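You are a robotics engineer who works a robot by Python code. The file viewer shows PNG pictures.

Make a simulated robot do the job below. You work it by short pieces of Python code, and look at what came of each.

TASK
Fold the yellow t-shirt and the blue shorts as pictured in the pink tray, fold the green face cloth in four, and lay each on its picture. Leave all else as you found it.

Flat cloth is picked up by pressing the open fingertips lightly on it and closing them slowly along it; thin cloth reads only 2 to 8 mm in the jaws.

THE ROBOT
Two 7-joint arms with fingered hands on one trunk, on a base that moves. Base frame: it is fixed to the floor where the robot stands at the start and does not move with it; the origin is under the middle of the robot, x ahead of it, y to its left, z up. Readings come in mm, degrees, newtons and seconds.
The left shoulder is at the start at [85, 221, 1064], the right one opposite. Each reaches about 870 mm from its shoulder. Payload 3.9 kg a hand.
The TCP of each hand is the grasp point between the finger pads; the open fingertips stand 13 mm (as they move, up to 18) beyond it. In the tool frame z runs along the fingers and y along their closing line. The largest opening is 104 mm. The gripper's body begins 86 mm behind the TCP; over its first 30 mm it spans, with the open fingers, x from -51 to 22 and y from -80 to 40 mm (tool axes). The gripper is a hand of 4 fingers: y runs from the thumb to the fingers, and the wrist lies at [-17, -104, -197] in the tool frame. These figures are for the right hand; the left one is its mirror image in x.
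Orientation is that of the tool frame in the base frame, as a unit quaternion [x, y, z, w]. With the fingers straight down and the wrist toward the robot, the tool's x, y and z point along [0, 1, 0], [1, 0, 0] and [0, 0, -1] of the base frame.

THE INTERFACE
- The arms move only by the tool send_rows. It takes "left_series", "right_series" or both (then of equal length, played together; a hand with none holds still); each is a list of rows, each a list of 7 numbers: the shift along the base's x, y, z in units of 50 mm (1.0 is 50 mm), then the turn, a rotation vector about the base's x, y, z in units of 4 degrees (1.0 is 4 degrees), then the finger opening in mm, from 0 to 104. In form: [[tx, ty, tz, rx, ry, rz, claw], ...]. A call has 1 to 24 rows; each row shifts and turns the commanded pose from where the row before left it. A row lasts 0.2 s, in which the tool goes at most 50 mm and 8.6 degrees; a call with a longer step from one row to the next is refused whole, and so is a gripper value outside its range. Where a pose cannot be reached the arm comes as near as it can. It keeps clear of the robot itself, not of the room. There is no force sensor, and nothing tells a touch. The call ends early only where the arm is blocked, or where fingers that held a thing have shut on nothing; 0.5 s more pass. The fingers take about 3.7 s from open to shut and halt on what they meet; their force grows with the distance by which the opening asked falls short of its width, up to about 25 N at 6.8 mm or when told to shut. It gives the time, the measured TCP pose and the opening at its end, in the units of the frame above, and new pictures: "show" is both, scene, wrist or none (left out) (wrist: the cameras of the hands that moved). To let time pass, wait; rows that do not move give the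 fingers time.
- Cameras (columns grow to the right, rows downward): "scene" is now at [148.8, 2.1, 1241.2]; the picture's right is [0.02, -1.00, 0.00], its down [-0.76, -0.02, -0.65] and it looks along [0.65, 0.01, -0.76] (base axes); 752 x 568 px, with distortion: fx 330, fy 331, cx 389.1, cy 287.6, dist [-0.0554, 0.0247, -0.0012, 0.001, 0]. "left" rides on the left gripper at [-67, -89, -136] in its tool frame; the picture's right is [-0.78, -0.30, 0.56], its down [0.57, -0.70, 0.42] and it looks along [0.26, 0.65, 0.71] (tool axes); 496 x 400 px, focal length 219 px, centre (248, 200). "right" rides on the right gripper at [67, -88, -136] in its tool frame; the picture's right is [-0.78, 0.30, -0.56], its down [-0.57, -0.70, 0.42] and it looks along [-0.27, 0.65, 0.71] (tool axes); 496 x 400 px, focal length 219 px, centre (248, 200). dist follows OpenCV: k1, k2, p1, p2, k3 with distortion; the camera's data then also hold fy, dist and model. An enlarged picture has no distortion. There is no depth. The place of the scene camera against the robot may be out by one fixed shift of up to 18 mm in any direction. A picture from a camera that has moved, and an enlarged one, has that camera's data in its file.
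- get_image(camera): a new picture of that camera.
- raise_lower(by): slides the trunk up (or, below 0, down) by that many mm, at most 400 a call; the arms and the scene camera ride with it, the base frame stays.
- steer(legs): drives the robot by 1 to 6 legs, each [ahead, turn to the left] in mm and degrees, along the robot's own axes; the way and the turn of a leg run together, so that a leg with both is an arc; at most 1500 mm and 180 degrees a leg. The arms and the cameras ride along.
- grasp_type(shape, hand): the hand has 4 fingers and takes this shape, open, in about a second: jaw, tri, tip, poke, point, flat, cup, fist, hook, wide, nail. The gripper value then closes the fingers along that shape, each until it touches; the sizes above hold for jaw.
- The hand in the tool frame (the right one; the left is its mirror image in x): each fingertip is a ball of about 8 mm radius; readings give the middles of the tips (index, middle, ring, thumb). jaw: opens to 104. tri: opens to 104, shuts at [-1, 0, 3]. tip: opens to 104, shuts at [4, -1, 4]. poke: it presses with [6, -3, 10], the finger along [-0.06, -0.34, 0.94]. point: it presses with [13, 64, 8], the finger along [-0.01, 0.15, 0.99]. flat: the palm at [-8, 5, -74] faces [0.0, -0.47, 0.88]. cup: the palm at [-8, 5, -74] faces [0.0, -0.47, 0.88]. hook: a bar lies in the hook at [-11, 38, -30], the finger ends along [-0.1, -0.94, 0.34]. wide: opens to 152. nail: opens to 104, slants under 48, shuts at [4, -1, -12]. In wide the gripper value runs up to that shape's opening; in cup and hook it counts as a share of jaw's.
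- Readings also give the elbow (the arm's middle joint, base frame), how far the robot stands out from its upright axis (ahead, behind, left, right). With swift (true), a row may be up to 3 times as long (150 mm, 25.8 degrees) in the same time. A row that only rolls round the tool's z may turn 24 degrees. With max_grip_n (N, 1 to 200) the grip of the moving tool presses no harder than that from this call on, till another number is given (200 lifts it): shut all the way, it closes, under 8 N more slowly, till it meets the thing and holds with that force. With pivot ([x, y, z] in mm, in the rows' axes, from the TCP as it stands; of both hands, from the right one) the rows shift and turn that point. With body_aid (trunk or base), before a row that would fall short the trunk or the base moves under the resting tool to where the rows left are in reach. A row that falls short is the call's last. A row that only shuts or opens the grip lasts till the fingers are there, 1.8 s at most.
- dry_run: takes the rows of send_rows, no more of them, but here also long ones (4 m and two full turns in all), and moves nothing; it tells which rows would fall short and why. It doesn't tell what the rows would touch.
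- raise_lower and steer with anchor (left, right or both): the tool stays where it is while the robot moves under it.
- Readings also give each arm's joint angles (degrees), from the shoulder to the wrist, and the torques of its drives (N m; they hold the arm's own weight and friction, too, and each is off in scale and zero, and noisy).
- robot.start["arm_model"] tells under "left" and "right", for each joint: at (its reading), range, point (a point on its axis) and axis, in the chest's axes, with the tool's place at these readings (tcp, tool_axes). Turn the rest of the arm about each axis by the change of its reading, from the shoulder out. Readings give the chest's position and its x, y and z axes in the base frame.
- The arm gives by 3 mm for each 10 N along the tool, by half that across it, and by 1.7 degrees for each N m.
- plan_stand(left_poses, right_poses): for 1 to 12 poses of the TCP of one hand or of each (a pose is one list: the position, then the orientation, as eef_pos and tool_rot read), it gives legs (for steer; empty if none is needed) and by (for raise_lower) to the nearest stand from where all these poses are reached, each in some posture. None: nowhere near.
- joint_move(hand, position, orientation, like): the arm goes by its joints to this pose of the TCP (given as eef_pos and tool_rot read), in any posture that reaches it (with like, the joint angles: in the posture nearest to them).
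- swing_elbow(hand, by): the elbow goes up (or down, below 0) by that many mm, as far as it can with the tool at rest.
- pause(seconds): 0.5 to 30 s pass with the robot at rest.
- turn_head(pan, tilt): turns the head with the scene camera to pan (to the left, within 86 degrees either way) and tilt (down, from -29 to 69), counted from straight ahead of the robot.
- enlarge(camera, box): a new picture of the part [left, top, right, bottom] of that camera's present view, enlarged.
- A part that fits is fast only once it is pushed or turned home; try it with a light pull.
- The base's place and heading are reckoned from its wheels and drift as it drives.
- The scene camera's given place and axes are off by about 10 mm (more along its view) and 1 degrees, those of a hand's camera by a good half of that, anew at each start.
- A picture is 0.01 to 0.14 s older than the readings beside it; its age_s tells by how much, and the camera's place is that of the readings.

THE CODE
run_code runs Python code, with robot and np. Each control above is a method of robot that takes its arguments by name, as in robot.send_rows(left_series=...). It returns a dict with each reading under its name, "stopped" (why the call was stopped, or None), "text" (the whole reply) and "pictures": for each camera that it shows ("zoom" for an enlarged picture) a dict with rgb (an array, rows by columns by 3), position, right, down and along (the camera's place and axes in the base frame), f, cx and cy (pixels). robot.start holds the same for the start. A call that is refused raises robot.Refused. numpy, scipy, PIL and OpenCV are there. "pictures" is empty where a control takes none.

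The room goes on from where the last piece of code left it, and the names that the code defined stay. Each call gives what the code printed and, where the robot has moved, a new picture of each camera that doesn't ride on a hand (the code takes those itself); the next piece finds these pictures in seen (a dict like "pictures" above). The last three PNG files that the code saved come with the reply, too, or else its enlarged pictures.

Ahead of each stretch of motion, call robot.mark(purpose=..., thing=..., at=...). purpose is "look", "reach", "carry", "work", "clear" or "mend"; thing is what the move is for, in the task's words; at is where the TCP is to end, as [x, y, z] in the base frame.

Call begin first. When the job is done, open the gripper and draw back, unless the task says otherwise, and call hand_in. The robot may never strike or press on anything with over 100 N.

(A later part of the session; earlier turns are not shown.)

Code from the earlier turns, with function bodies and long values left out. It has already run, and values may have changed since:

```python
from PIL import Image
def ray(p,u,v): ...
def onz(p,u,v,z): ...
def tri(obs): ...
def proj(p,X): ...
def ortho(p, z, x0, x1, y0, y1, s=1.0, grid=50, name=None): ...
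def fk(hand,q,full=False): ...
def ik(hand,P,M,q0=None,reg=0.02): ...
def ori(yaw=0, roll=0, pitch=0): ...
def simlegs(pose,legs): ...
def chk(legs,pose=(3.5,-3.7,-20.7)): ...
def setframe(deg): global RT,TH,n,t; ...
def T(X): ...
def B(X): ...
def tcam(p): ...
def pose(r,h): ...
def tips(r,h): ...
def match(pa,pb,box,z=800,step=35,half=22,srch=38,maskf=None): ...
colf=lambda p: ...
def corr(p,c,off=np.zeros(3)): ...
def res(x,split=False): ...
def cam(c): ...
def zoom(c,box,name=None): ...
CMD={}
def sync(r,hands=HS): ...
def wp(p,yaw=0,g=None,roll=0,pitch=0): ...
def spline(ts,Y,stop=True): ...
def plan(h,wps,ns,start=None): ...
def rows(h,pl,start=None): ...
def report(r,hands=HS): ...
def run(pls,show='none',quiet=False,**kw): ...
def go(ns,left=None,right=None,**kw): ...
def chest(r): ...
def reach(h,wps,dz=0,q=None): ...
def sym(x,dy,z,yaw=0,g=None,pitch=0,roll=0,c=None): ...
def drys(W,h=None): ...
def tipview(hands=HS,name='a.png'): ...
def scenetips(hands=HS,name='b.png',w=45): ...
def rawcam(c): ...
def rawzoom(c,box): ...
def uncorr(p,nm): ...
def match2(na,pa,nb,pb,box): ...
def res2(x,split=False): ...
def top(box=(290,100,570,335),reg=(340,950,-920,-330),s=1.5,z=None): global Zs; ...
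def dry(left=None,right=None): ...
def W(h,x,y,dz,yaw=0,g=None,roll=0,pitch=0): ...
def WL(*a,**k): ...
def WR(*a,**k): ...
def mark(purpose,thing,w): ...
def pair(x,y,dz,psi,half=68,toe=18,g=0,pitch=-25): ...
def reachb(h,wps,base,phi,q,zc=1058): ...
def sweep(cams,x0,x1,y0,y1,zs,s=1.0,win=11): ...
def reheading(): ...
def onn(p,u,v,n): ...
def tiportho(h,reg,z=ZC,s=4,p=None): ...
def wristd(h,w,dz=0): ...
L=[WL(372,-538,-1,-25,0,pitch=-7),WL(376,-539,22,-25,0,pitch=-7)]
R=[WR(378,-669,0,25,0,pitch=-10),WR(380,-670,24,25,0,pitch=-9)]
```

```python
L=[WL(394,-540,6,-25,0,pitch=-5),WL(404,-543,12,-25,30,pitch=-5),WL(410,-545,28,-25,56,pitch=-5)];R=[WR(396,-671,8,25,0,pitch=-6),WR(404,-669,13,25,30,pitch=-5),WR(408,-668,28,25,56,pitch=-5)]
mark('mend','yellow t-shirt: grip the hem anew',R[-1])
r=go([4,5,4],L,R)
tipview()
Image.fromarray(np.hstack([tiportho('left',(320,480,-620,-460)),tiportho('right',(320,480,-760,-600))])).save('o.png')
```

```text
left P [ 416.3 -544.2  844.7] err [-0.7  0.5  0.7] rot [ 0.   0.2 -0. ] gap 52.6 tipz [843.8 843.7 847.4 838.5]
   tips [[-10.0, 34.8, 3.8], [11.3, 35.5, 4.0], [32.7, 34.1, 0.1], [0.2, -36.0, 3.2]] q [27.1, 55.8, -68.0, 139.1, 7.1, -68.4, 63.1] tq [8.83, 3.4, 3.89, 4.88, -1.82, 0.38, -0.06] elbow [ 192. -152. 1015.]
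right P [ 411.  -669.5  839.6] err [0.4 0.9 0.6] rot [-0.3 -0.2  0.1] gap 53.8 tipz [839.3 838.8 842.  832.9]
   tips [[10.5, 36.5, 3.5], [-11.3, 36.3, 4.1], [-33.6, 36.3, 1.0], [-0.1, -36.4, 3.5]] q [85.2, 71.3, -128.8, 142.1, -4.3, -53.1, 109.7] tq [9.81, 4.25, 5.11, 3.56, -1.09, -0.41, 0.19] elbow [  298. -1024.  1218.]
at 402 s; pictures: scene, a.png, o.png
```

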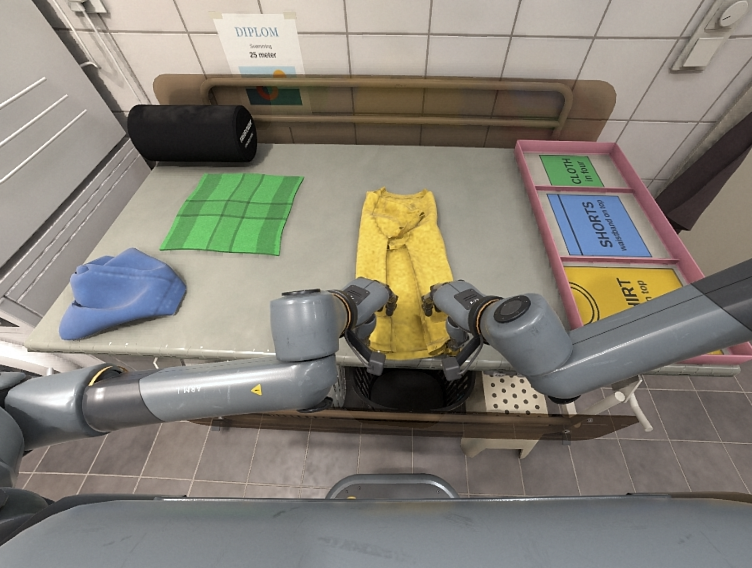

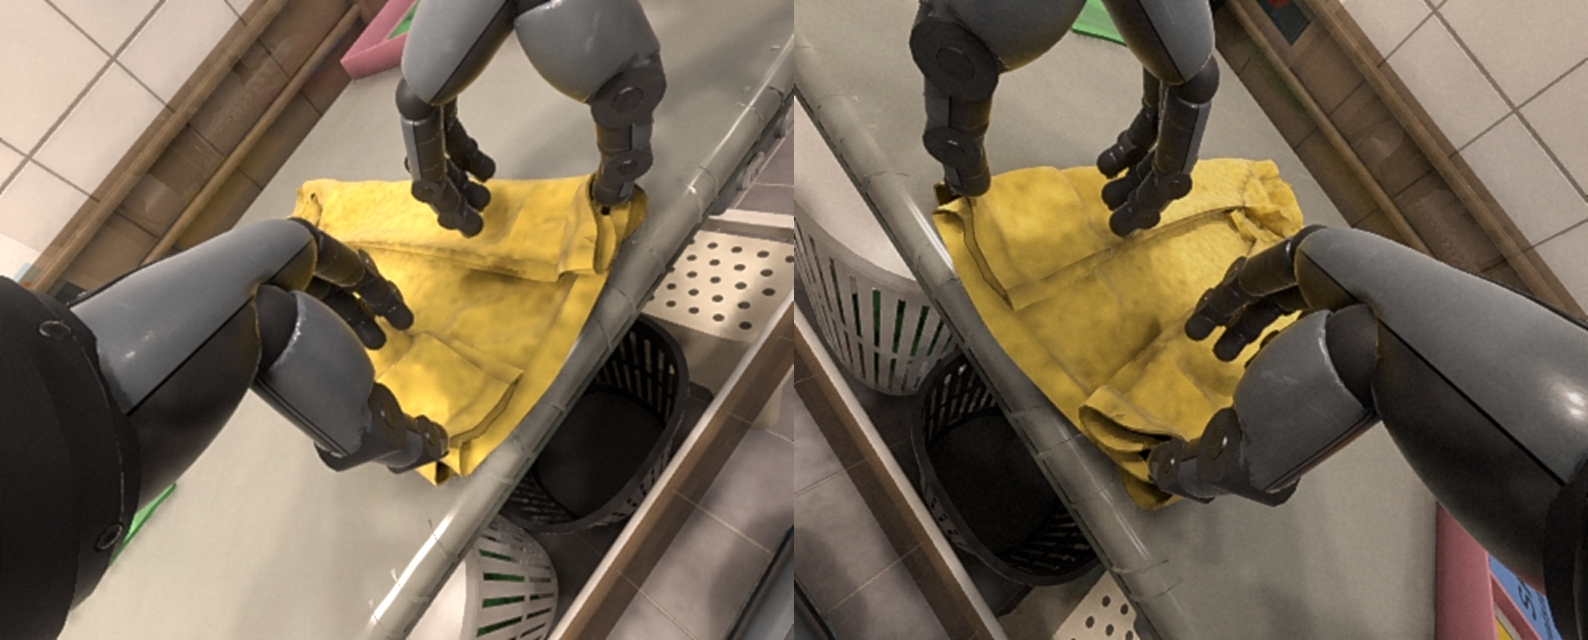

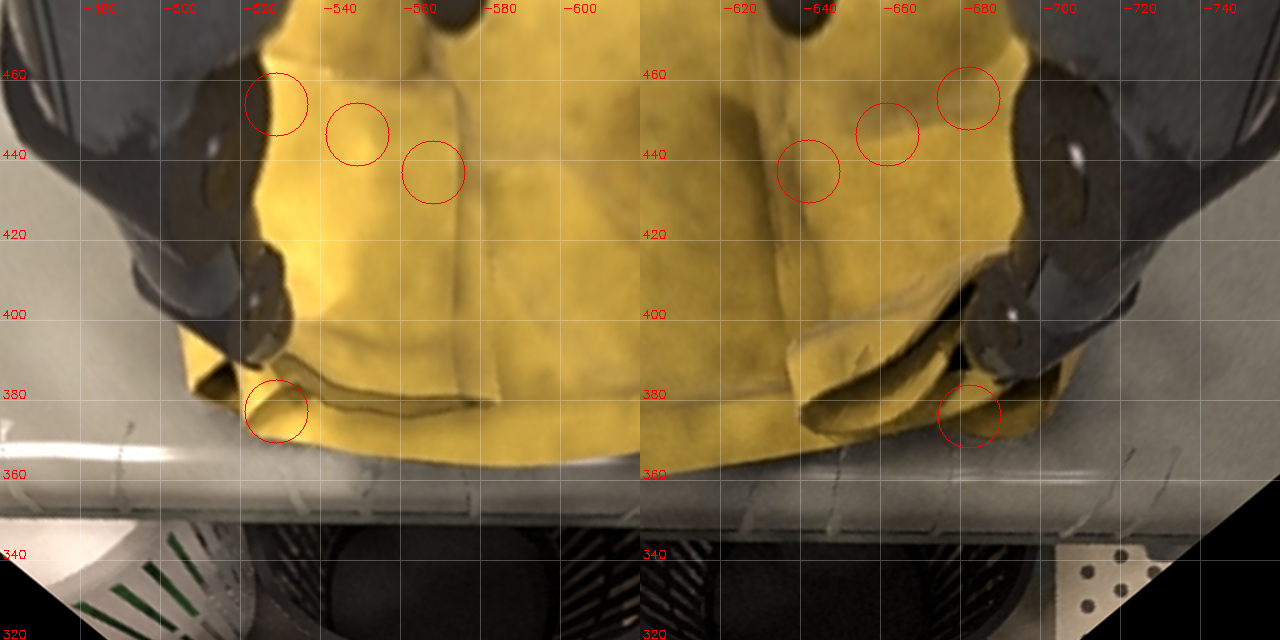

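```python
L=[WL(415,-546,-2.5,-25,56,pitch=-3)];R=[WR(414,-666,-1.5,25,56,pitch=-3)]
r=go([4],L,R)
tipview(name='c.png')
L=[WL(415,-544,-2.5,-25,0,pitch=-3)];R=[WR(414,-668,-1.5,25,0,pitch=-3)]
r=go([12,3],L*2,R*2)
tipview()
```

```text
left P [ 420.3 -545.4  816.6] err [-1.7  0.4  3.1] rot [ 0.1  0.2 -0.1] gap 53.6 tipz [814.5 814.3 818.7 811.8]
   tips [[-10.0, 34.8, 3.8], [11.3, 35.5, 4.0], [33.4, 34.9, -0.4], [0.2, -36.8, 3.0]] q [27.7, 54.1, -70.1, 134.4, 7.4, -66.4, 63.0] tq [8.34, 4.45, 3.65, 4.13, -0.98, 0.16, -0.12] elbow [ 196. -158. 1009.]
right P [ 416.2 -666.8  812.7] err [-0.4  1.6  3.2] rot [-0.2  0.3  0. ] gap 55.9 tipz [810.9 810.3 813.4 807.8]
   tips [[10.5, 36.5, 3.5], [-11.3, 36.3, 4.1], [-33.6, 36.3, 1.0], [-0.4, -36.9, 3.2]] q [82.8, 67.3, -127.6, 137.3, -2.4, -51.3, 110.2] tq [9.07, 3.07, 3.94, 2.1, -0.42, -0.25, 0.08] elbow [  312. -1013.  1204.]
left P [ 421.  -543.7  815.2] err [-1.   0.1  1.7] rot [ 0.1  0.1 -0. ] gap 11.2 tipz [813.2 812.5 814.7 815.2]
   tips [[-8.5, 13.1, 2.7], [10.7, 14.4, 3.4], [30.0, 9.5, 1.0], [-1.5, -5.8, -0.3]] q [27.4, 54.4, -70.1, 134.4, 7.1, -65.9, 63.0] tq [8.01, 4.94, 3.4, 3.84, -1.2, -0.2, -0.12] elbow [ 194. -158. 1010.]
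right P [ 417.  -667.9  812.2] err [0.5 2.5 2.7] rot [-0.1 -0.1  0. ] gap 11.3 tipz [810.  809.  813.4 812.2]
   tips [[7.7, 14.0, 2.9], [-10.9, 14.6, 4.0], [-30.1, 8.2, -0.7], [0.2, -5.0, -0.3]] q [82.4, 67.5, -127.6, 137.2, -3.4, -51.4, 110.4] tq [8.73, 4.78, 3.06, 2.59, -0.1, -0.31, 0.05] elbow [  310. -1015.  1203.]
at 410 s; pictures: scene, c.png, a.png
```

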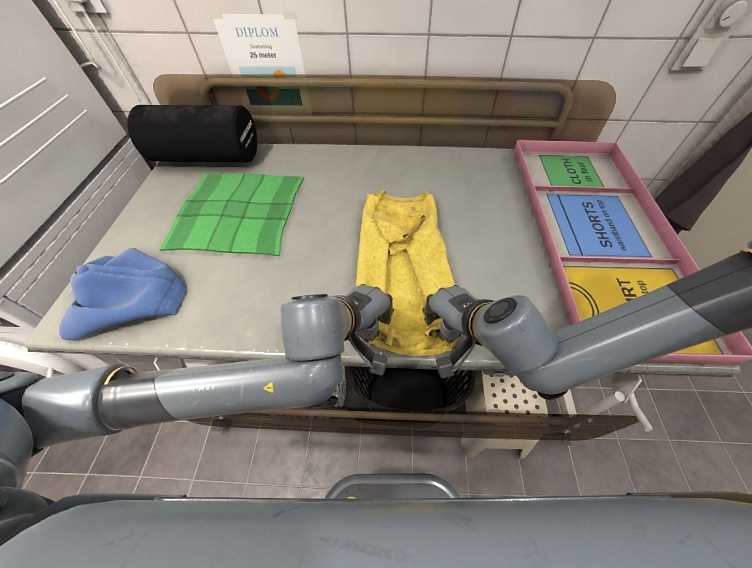

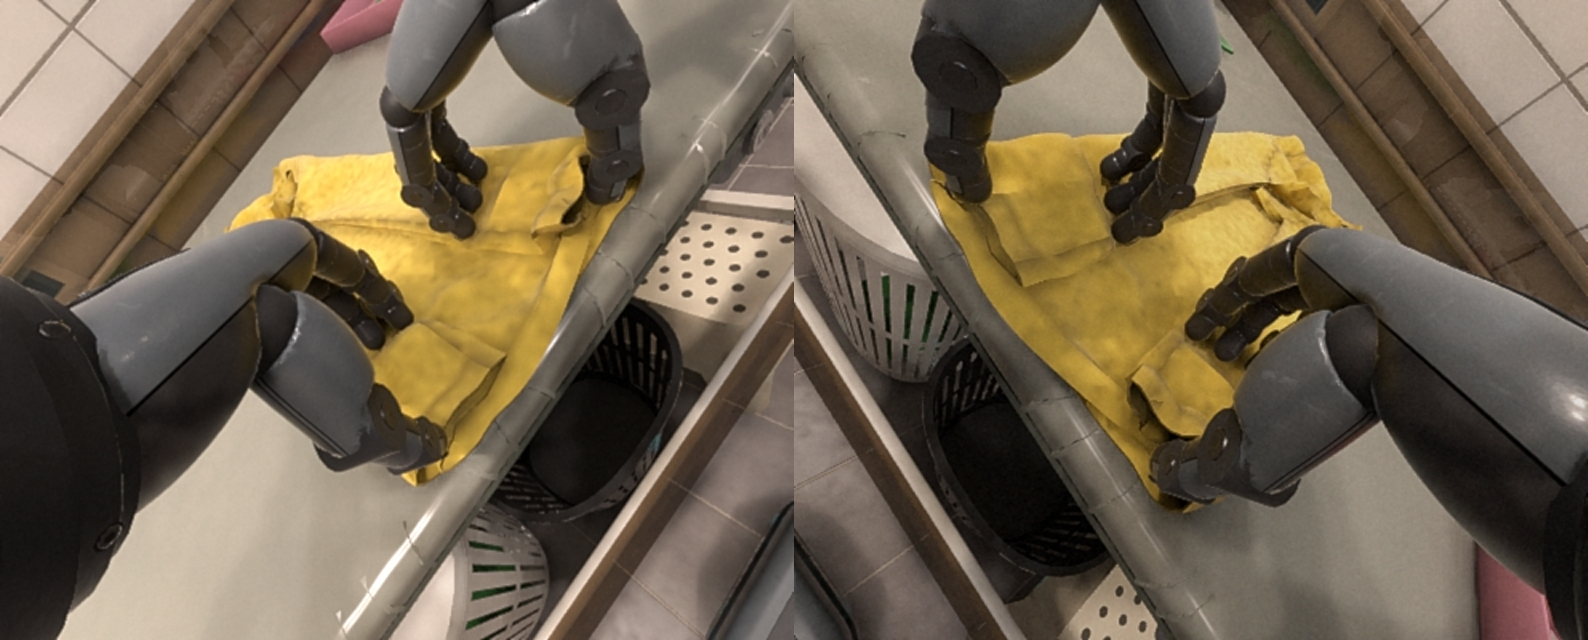

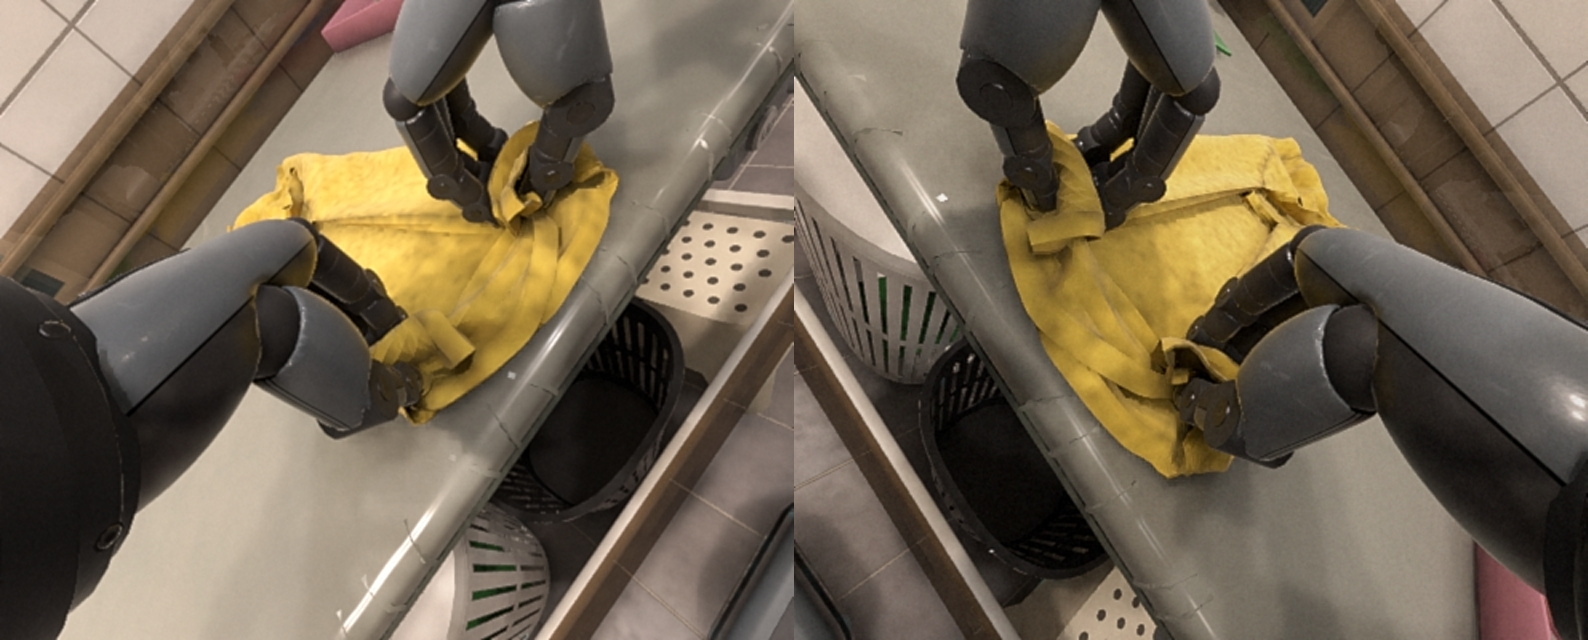

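```python
pts=[(432,45,25,-4),(485,115,25,-6),(570,158,24,-8)]
L=[WL(x,-540,dz,-y_,0,pitch=pt) for x,dz,y_,pt in pts];R=[WR(x,-668,dz+2,y_,0,pitch=pt) for x,dz,y_,pt in pts]
if dry(L,R):
    mark('work','yellow t-shirt: fold the hem over to the collar',WR(755,-665,35))
    r=go([3,4,4],L,R)
    tipview();top((300,130,540,330));
```

```text
every row is in reach
left P [ 575.9 -539.2  974.5] err [-1.1  0.6  0.5] rot [ 0.1  0.4 -0.2] gap 10.9 tipz [973.6 972.5 974.7 974. ]
   tips [[-8.5, 13.1, 2.7], [11.4, 13.7, 3.8], [30.0, 9.5, 1.0], [-1.5, -5.8, -0.3]] q [50.6, 53.0, -53.3, 122.7, 39.5, -68.1, 51.4] tq [14.71, 5.76, 6.81, 2.12, -1.97, 0.4, -0.12] elbow [ 282. -180. 1082.]
right P [ 572.5 -669.   971.7] err [-0.1  1.4  0.7] rot [-0.3  0.3 -0.1] gap 10.9 tipz [969.5 969.6 973.6 971.3]
   tips [[7.9, 14.1, 4.1], [-11.2, 13.4, 4.0], [-30.1, 8.2, -0.7], [0.2, -5.0, -0.3]] q [110.1, 72.6, -123.4, 128.1, 35.9, -34.5, 89.8] tq [12.73, 3.89, 7.17, -3.28, -0.71, -0.33, 0.05] elbow [  289. -1001.  1306.]
at 413 s; pictures: scene, a.png, b.png, o.png
```

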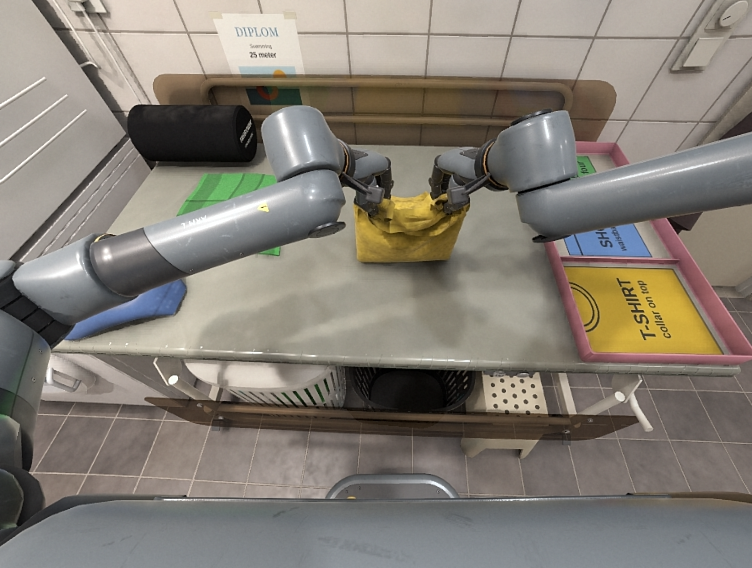

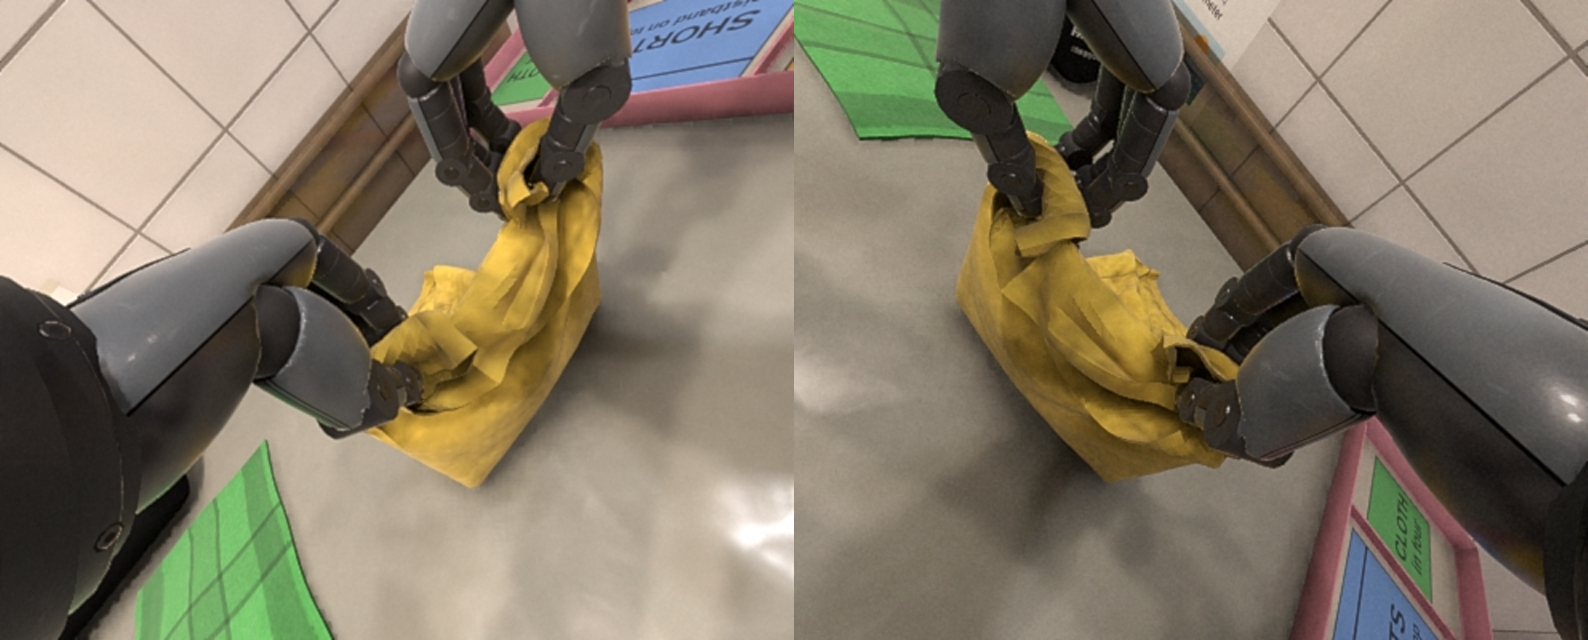

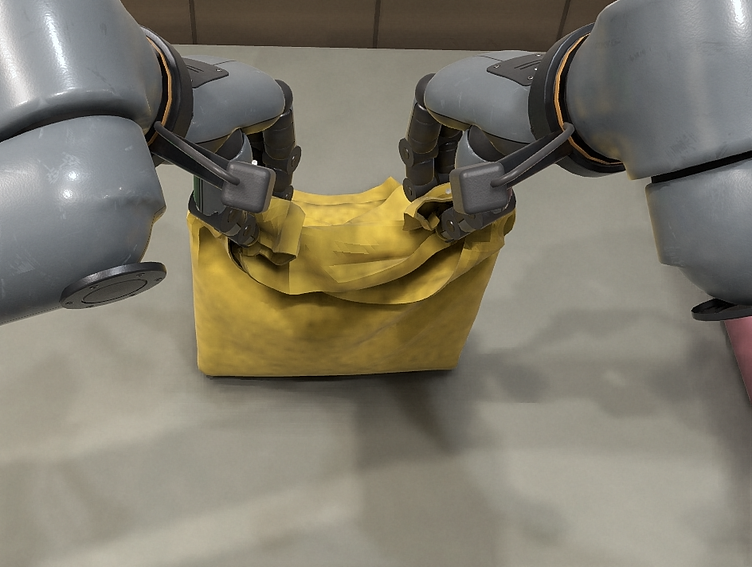

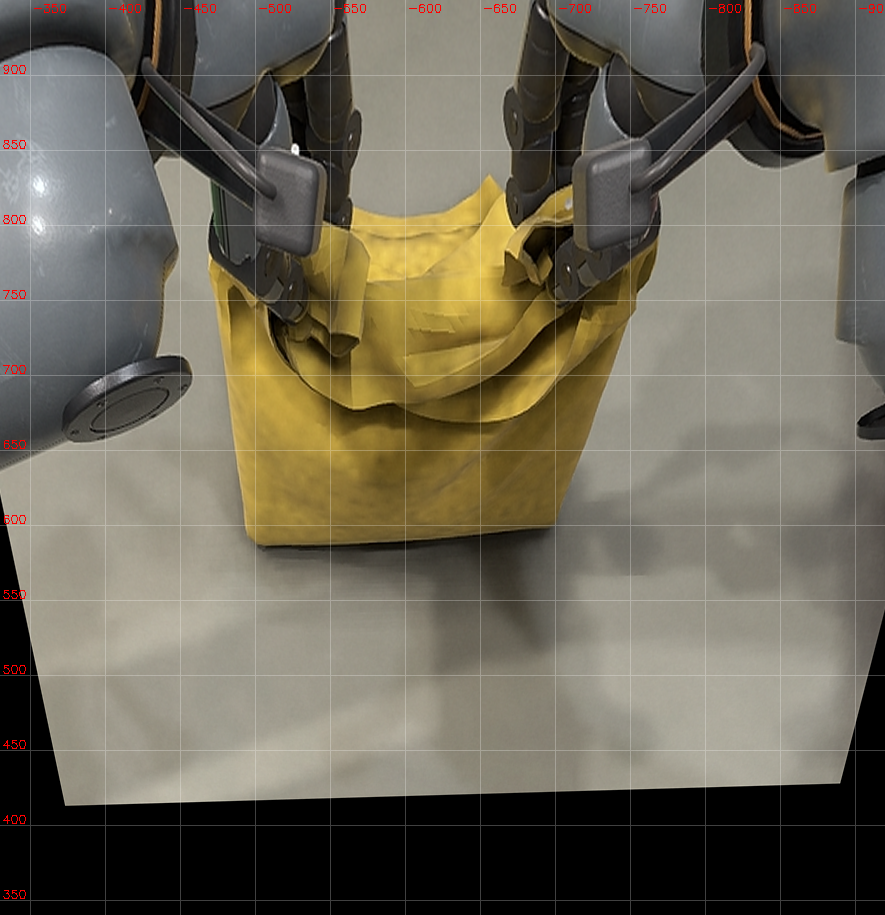

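```python
pts=[(645,132,23,-8),(706,82,22,-7),(736,36,22,-6)]
L=[WL(x,-534,dz,-y_,0,pitch=pt) for x,dz,y_,pt in pts];R=[WR(x-3,-661,dz+2,y_,0,pitch=pt) for x,dz,y_,pt in pts]
if dry(L,R):
    r=go([4,4,4],L,R)
    tipview();top((300,130,540,330));
```

```text
every row is in reach
left P [ 741.9 -533.1  852.2] err [-1.1  0.6  0.2] rot [ 0.1  0.2 -0. ] gap 10.9 tipz [850.8 849.8 852.2 851.9]
   tips [[-8.5, 13.1, 2.7], [11.4, 13.7, 3.8], [30.0, 9.5, 1.0], [-1.5, -5.8, -0.3]] q [58.5, 30.3, -61.0, 71.3, 43.5, -46.8, 33.8] tq [18.74, 5.33, 5.76, 2.1, -1.4, 0.56, -0.17] elbow [ 336. -285. 1058.]
right P [ 736.1 -661.9  849.6] err [0.5 1.5 0.6] rot [-0.3  0.  -0.1] gap 10.9 tipz [846.9 847.  851.3 849.4]
   tips [[7.9, 14.1, 4.1], [-11.2, 13.4, 4.0], [-30.1, 8.2, -0.7], [0.2, -5.0, -0.3]] q [92.6, 42.4, -122.1, 79.9, 46.3, -17.1, 83.0] tq [17.34, 8.2, 6.62, -4.7, -0.54, -0.18, 0.19] elbow [ 380. -897. 1216.]
at 417 s; pictures: scene, a.png, b.png, o.png
```

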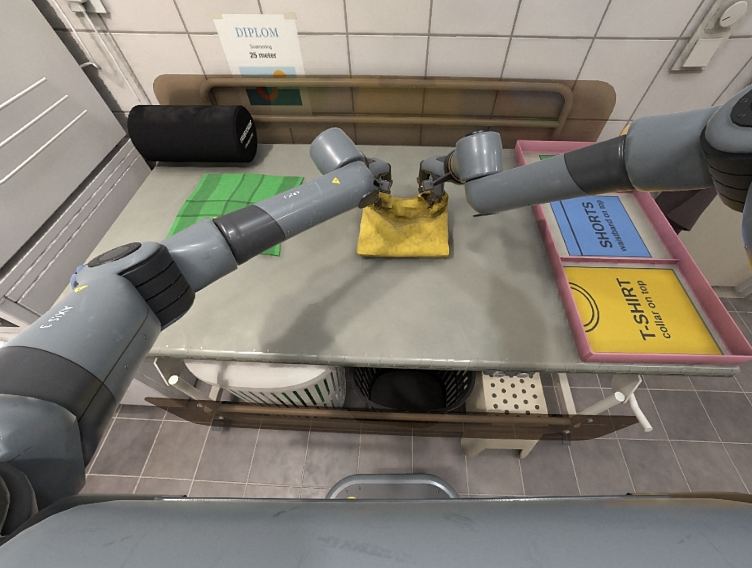

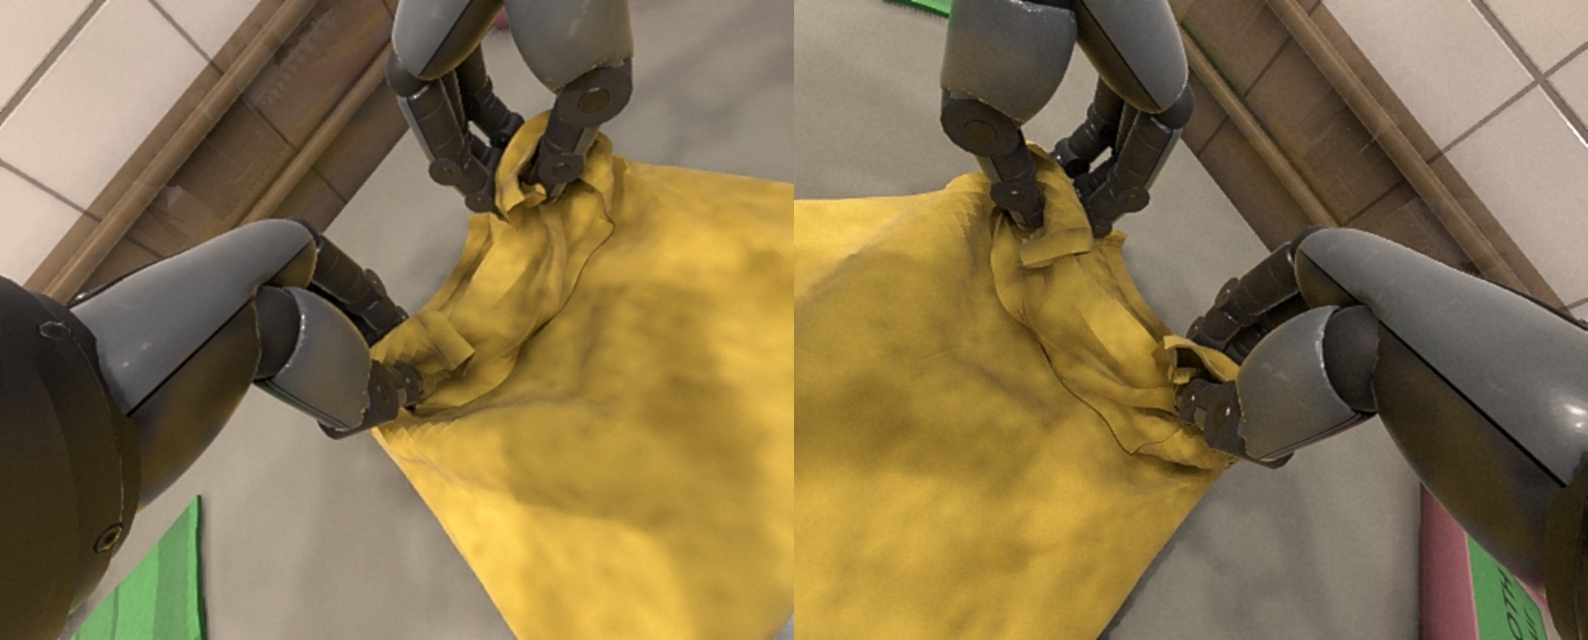

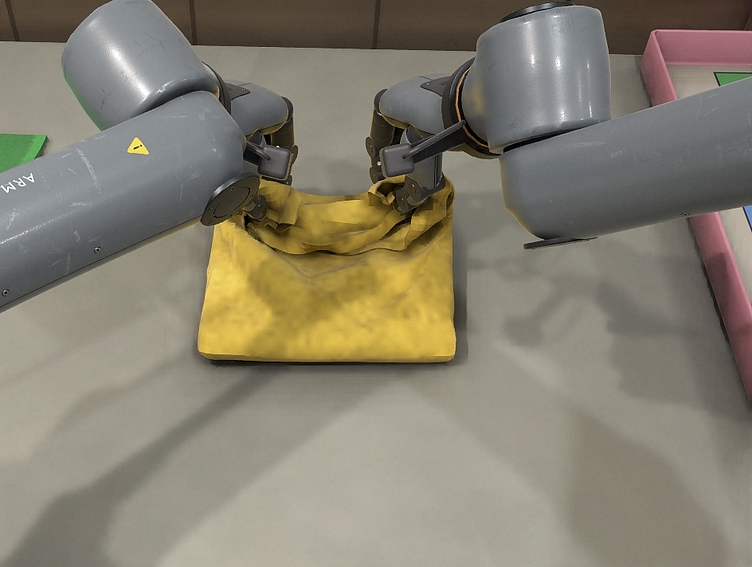

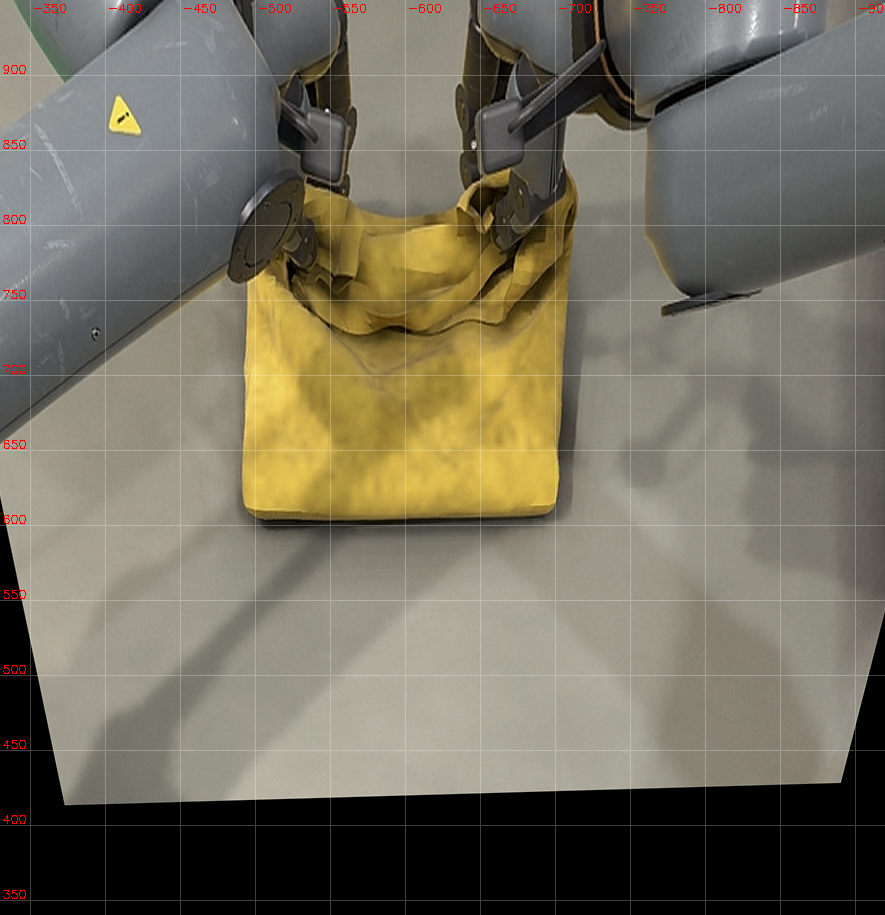

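```python
L=[WL(716,-534,26,-22,0,pitch=-6),WL(736,-534,30,-20,44,pitch=-14),WL(800,-536,33,-18,54,pitch=-24),WL(835,-536,36,-18,54,pitch=-26),WL(815,-530,95,-18,54,pitch=-24)]
R=[WR(713,-661,28,22,0,pitch=-6),WR(733,-661,32,20,44,pitch=-14),WR(798,-659,35,18,54,pitch=-24),WR(833,-659,38,18,54,pitch=-26),WR(813,-665,97,18,54,pitch=-24)]
if dry(L,R):
    r=go([3],L[:1],R[:1],quiet=True)
    mark('clear','yellow t-shirt',R[-1])
    r=go([8],L[1:2],R[1:2])
    tipview();top((300,130,540,330));
```

```text
every row is in reach
left P [ 743.  -533.5  846.5] err [-0.   0.3  0.5] rot [0.1 0.3 0.2] gap 42.4 tipz [849.4 849.8 852.6 836.5]
   tips [[-9.4, 29.0, 4.1], [10.3, 29.3, 3.7], [31.4, 30.1, 1.0], [-0.4, -29.7, 3.1]] q [52.7, 31.5, -60.2, 75.1, 28.7, -40.5, 44.1] tq [17.7, 4.44, 6.35, 2.92, -1.5, 0.53, -0.08] elbow [ 320. -272. 1035.]
right P [ 736.1 -662.5  843.7] err [0.5 0.9 0.7] rot [-0.1  0.1 -0.2] gap 43.1 tipz [847.  847.4 851.  833.4]
   tips [[9.2, 30.3, 4.1], [-11.3, 29.7, 3.5], [-32.0, 29.8, -0.1], [-0.5, -30.5, 3.1]] q [80.0, 47.4, -108.4, 81.4, 19.7, -22.9, 95.8] tq [16.73, 7.6, 7.94, -2.55, -0.5, -0.15, 0.16] elbow [ 367. -933. 1168.]
at 425 s; pictures: scene, a.png, b.png, o.png
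```

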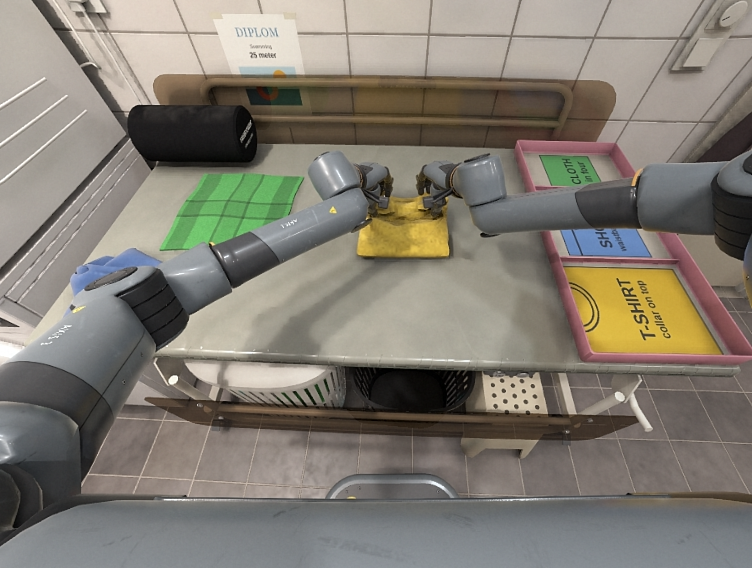

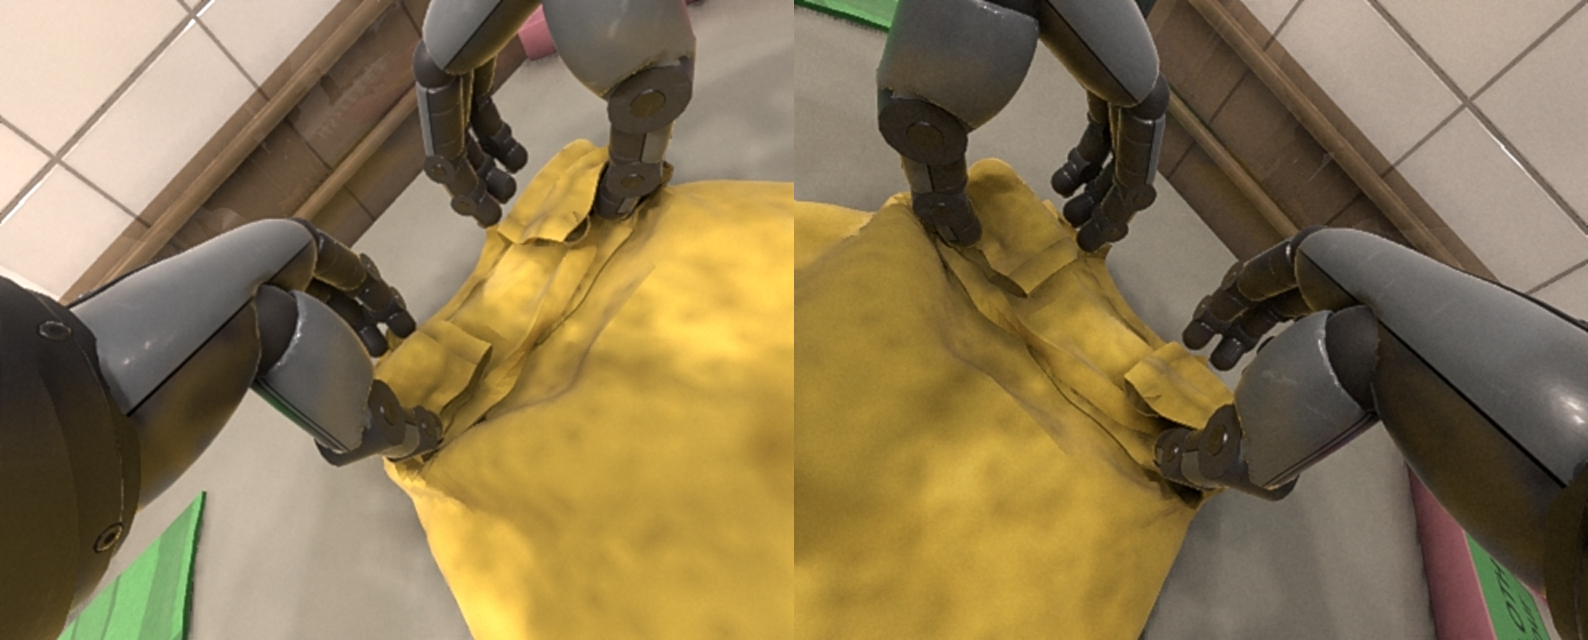

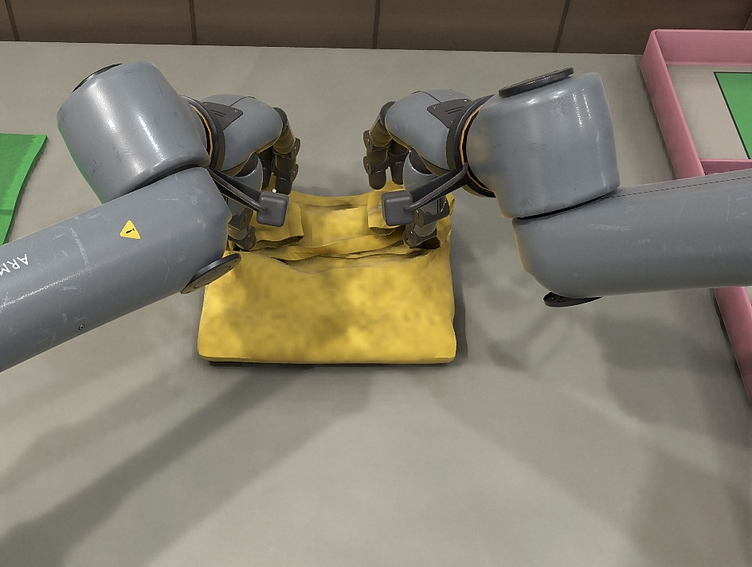

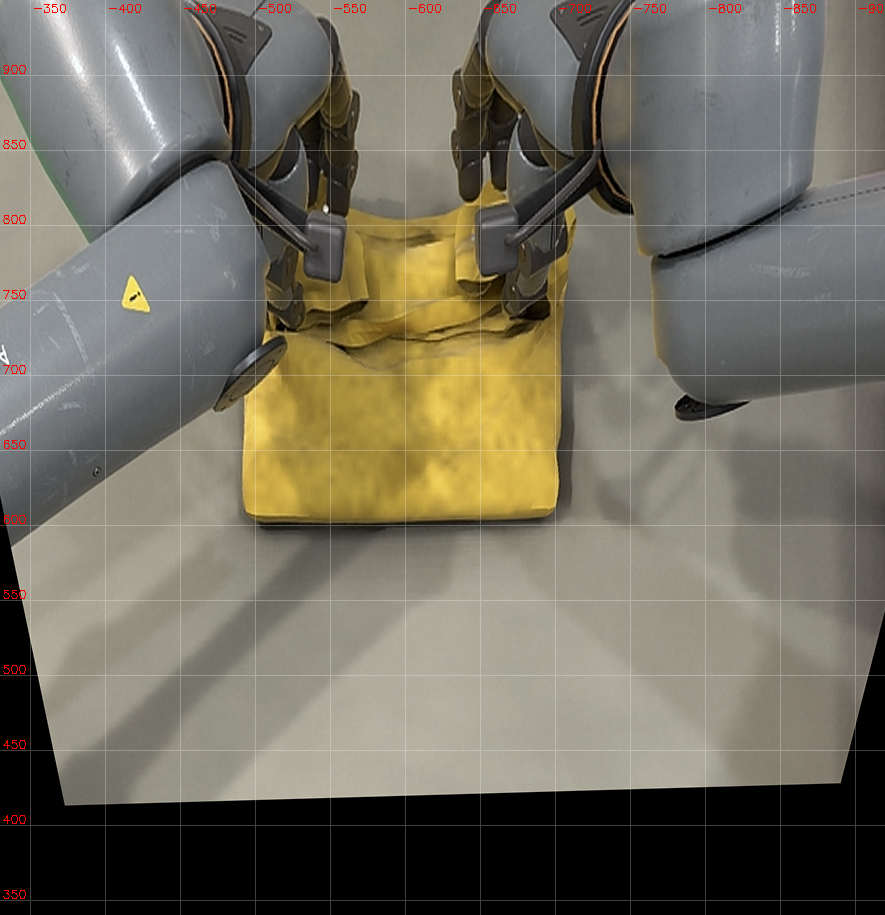

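```python
L=[WL(722,-536,46,-19,54,pitch=-20),WL(703,-538,33,-18,54,pitch=-24),WL(770,-538,33,-18,54,pitch=-25),WL(840,-536,38,-18,54,pitch=-26),WL(825,-530,92,-18,54,pitch=-24)]
R=[WR(719,-660,48,19,54,pitch=-20),WR(701,-660,33,18,54,pitch=-24),WR(768,-660,33,18,54,pitch=-25),WR(838,-660,38,18,54,pitch=-26),WR(823,-665,94,18,54,pitch=-24)]
if dry(L,R):
    mark('work','yellow t-shirt: brush the hem flat',R[-2])
    r=go([3,3,6,6,4],L,R)
    tipview();top((300,130,540,330));
```

```text
every row is in reach
left P [ 830.4 -529.1  908.3] err [-1.6  0.7  0.3] rot [-0.1  0.4  0.2] gap 53.6 tipz [918.3 918.5 920.8 891.4]
   tips [[-10.7, 33.7, 3.9], [10.7, 35.0, 4.2], [32.1, 33.6, 1.0], [-1.0, -36.4, 2.5]] q [63.7, 25.6, -63.3, 55.1, 30.4, -27.0, 45.7] tq [21.15, 6.14, 5.18, 2.5, -1.16, 0.6, -0.08] elbow [ 352. -314. 1073.]
right P [ 826.  -665.8  905.5] err [0.4 1.6 0.5] rot [ 0.  -0.1 -0.1] gap 53.1 tipz [915.6 916.3 919.6 888.4]
   tips [[9.6, 34.2, 4.2], [-10.7, 35.6, 4.1], [-32.6, 34.9, 0.2], [-0.2, -36.5, 2.4]] q [81.7, 40.2, -108.0, 60.9, 9.9, -13.5, 107.4] tq [19.64, 7.24, 6.95, -3.98, 0.07, -0.42, 0.15] elbow [ 381. -899. 1164.]
at 434 s; pictures: scene, a.png, b.png, o.png
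```

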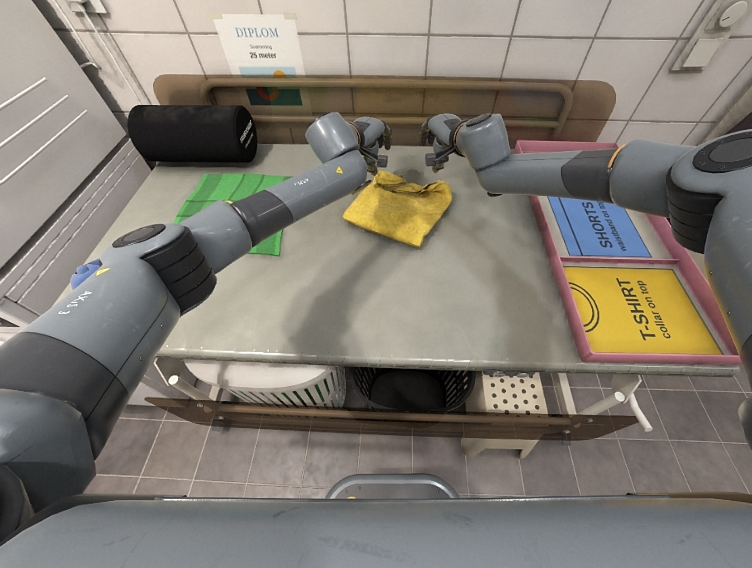

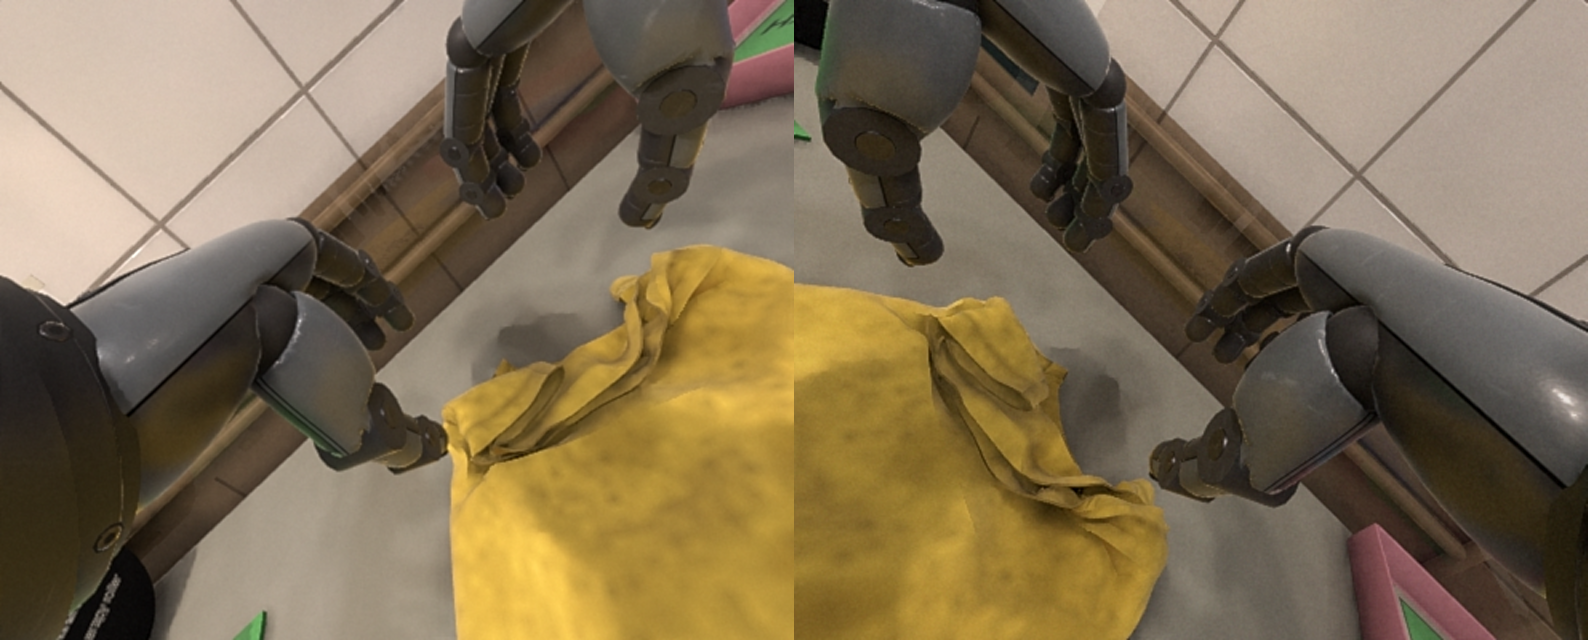

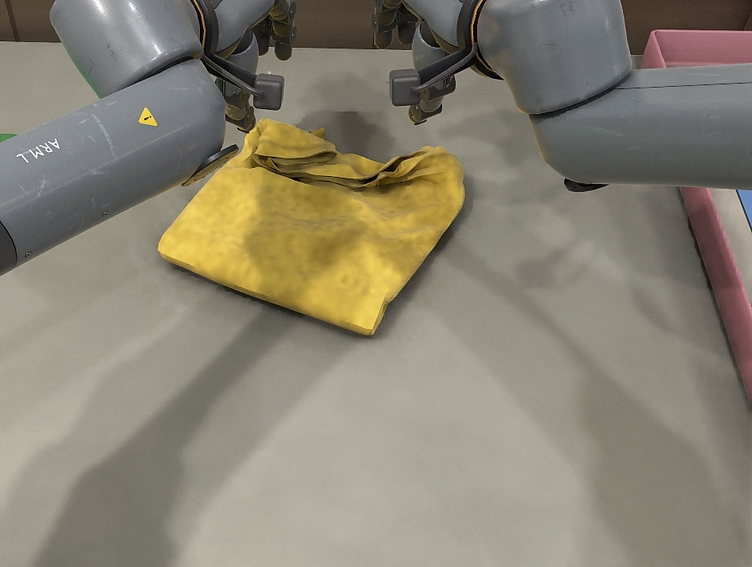

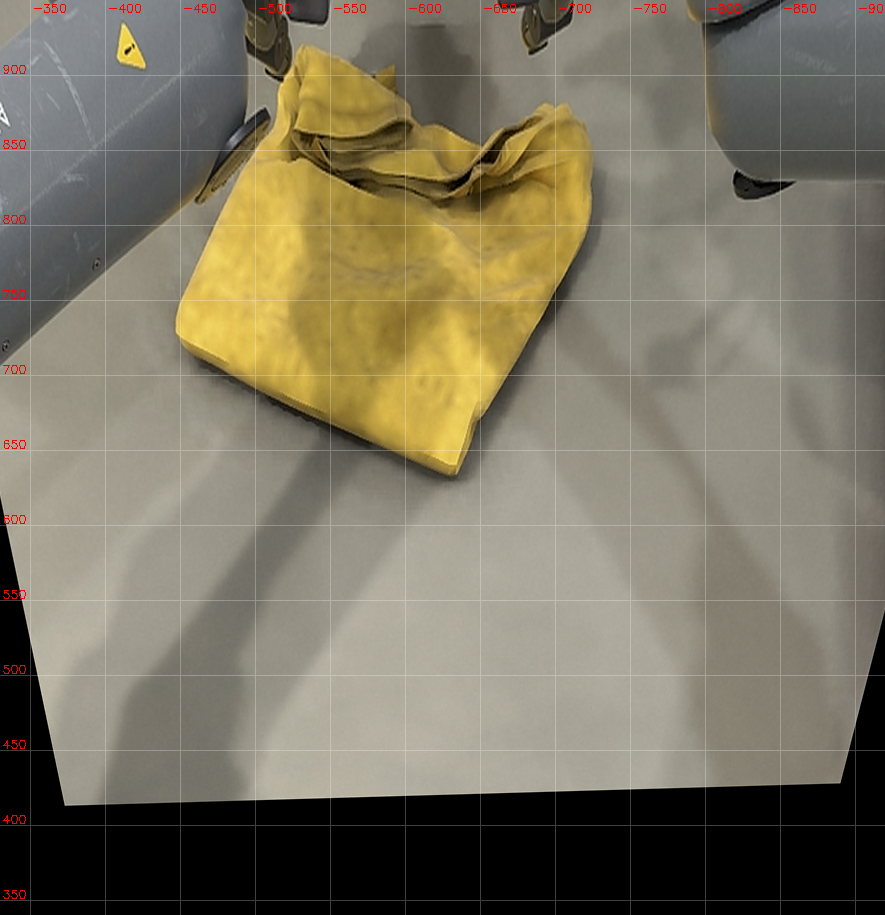

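```python
print(CMD['left'][0].round(), CMD['right'][0].round())
psi=-26.5;u=np.array([np.cos(np.radians(psi)),np.sin(np.radians(psi))]);N0=np.array([672,-542.])
c=N0+u*18
a=pair(760,-575,100,-12,66,18,50,-24);b=pair(*c,48,psi,66,18,50,-25)
L=[a[0],b[0]];R=[a[1],b[1]]
reach('left',L);reach('right',R)
if dry(L,R):
    mark('reach','yellow t-shirt: folded edge',pair(*c,10,psi,66,18,50,-25)[1])
    r=go([4,6],L,R)
    tipview()
    Image.fromarray(np.hstack([tiportho('left',(640,800,-570,-410),z=810),tiportho('right',(580,740,-690,-530),z=810)])).save('o.png')
```

```text
[ 832. -530.  908.] [ 826. -667.  905.]
left [ 781. -510.  916.] q [ 63.  42. -70.  75.  45. -21.  36.] err 0 0.0 elbow [ 332. -240. 1096.]
left [ 725. -491.  864.] q [ 56.  49. -65.  82.  82. -17. -10.] err 0 0.0 elbow [ 303. -203. 1083.]
right [ 749. -642.  911.] q [  86.   46. -109.   88.   14.  -43.  112.] err 0 0.0 elbow [ 373. -921. 1193.]
right [ 661. -612.  859.] q [  81.   39. -109.   98.   14.  -73.  124.] err 0 0.0 elbow [ 382. -892. 1157.]
every row is in reach
left P [ 724.  -490.1  864.6] err [-0.5  0.7  0.6] rot [0.2 0.2 0.2] gap 49.8 tipz [874.8 874.5 877.8 847.4]
   tips [[-9.9, 33.4, 4.2], [10.8, 32.4, 4.1], [32.1, 33.6, 1.0], [-0.5, -34.0, 3.3]] q [69.7, 52.3, -86.8, 83.4, 92.1, -5.2, -5.9] tq [17.87, 6.76, 6.73, 0.31, -0.82, 0.9, -0.08] elbow [ 322. -205. 1139.]
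right P [ 661.6 -609.4  859.8] err [0.4 2.1 0.8] rot [-0.1  0.1 -0.1] gap 50.1 tipz [869.7 869.9 873.6 842.7]
   tips [[9.8, 32.9, 4.3], [-11.2, 32.9, 4.1], [-31.8, 33.2, 0.2], [-0.6, -34.6, 2.8]] q [82.4, 38.2, -109.8, 98.5, 15.2, -72.9, 124.3] tq [15.03, 5.39, 7.13, -1.09, -1.27, -0.54, 0.22] elbow [ 384. -888. 1162.]
at 437 s; pictures: scene, a.png, o.png
```

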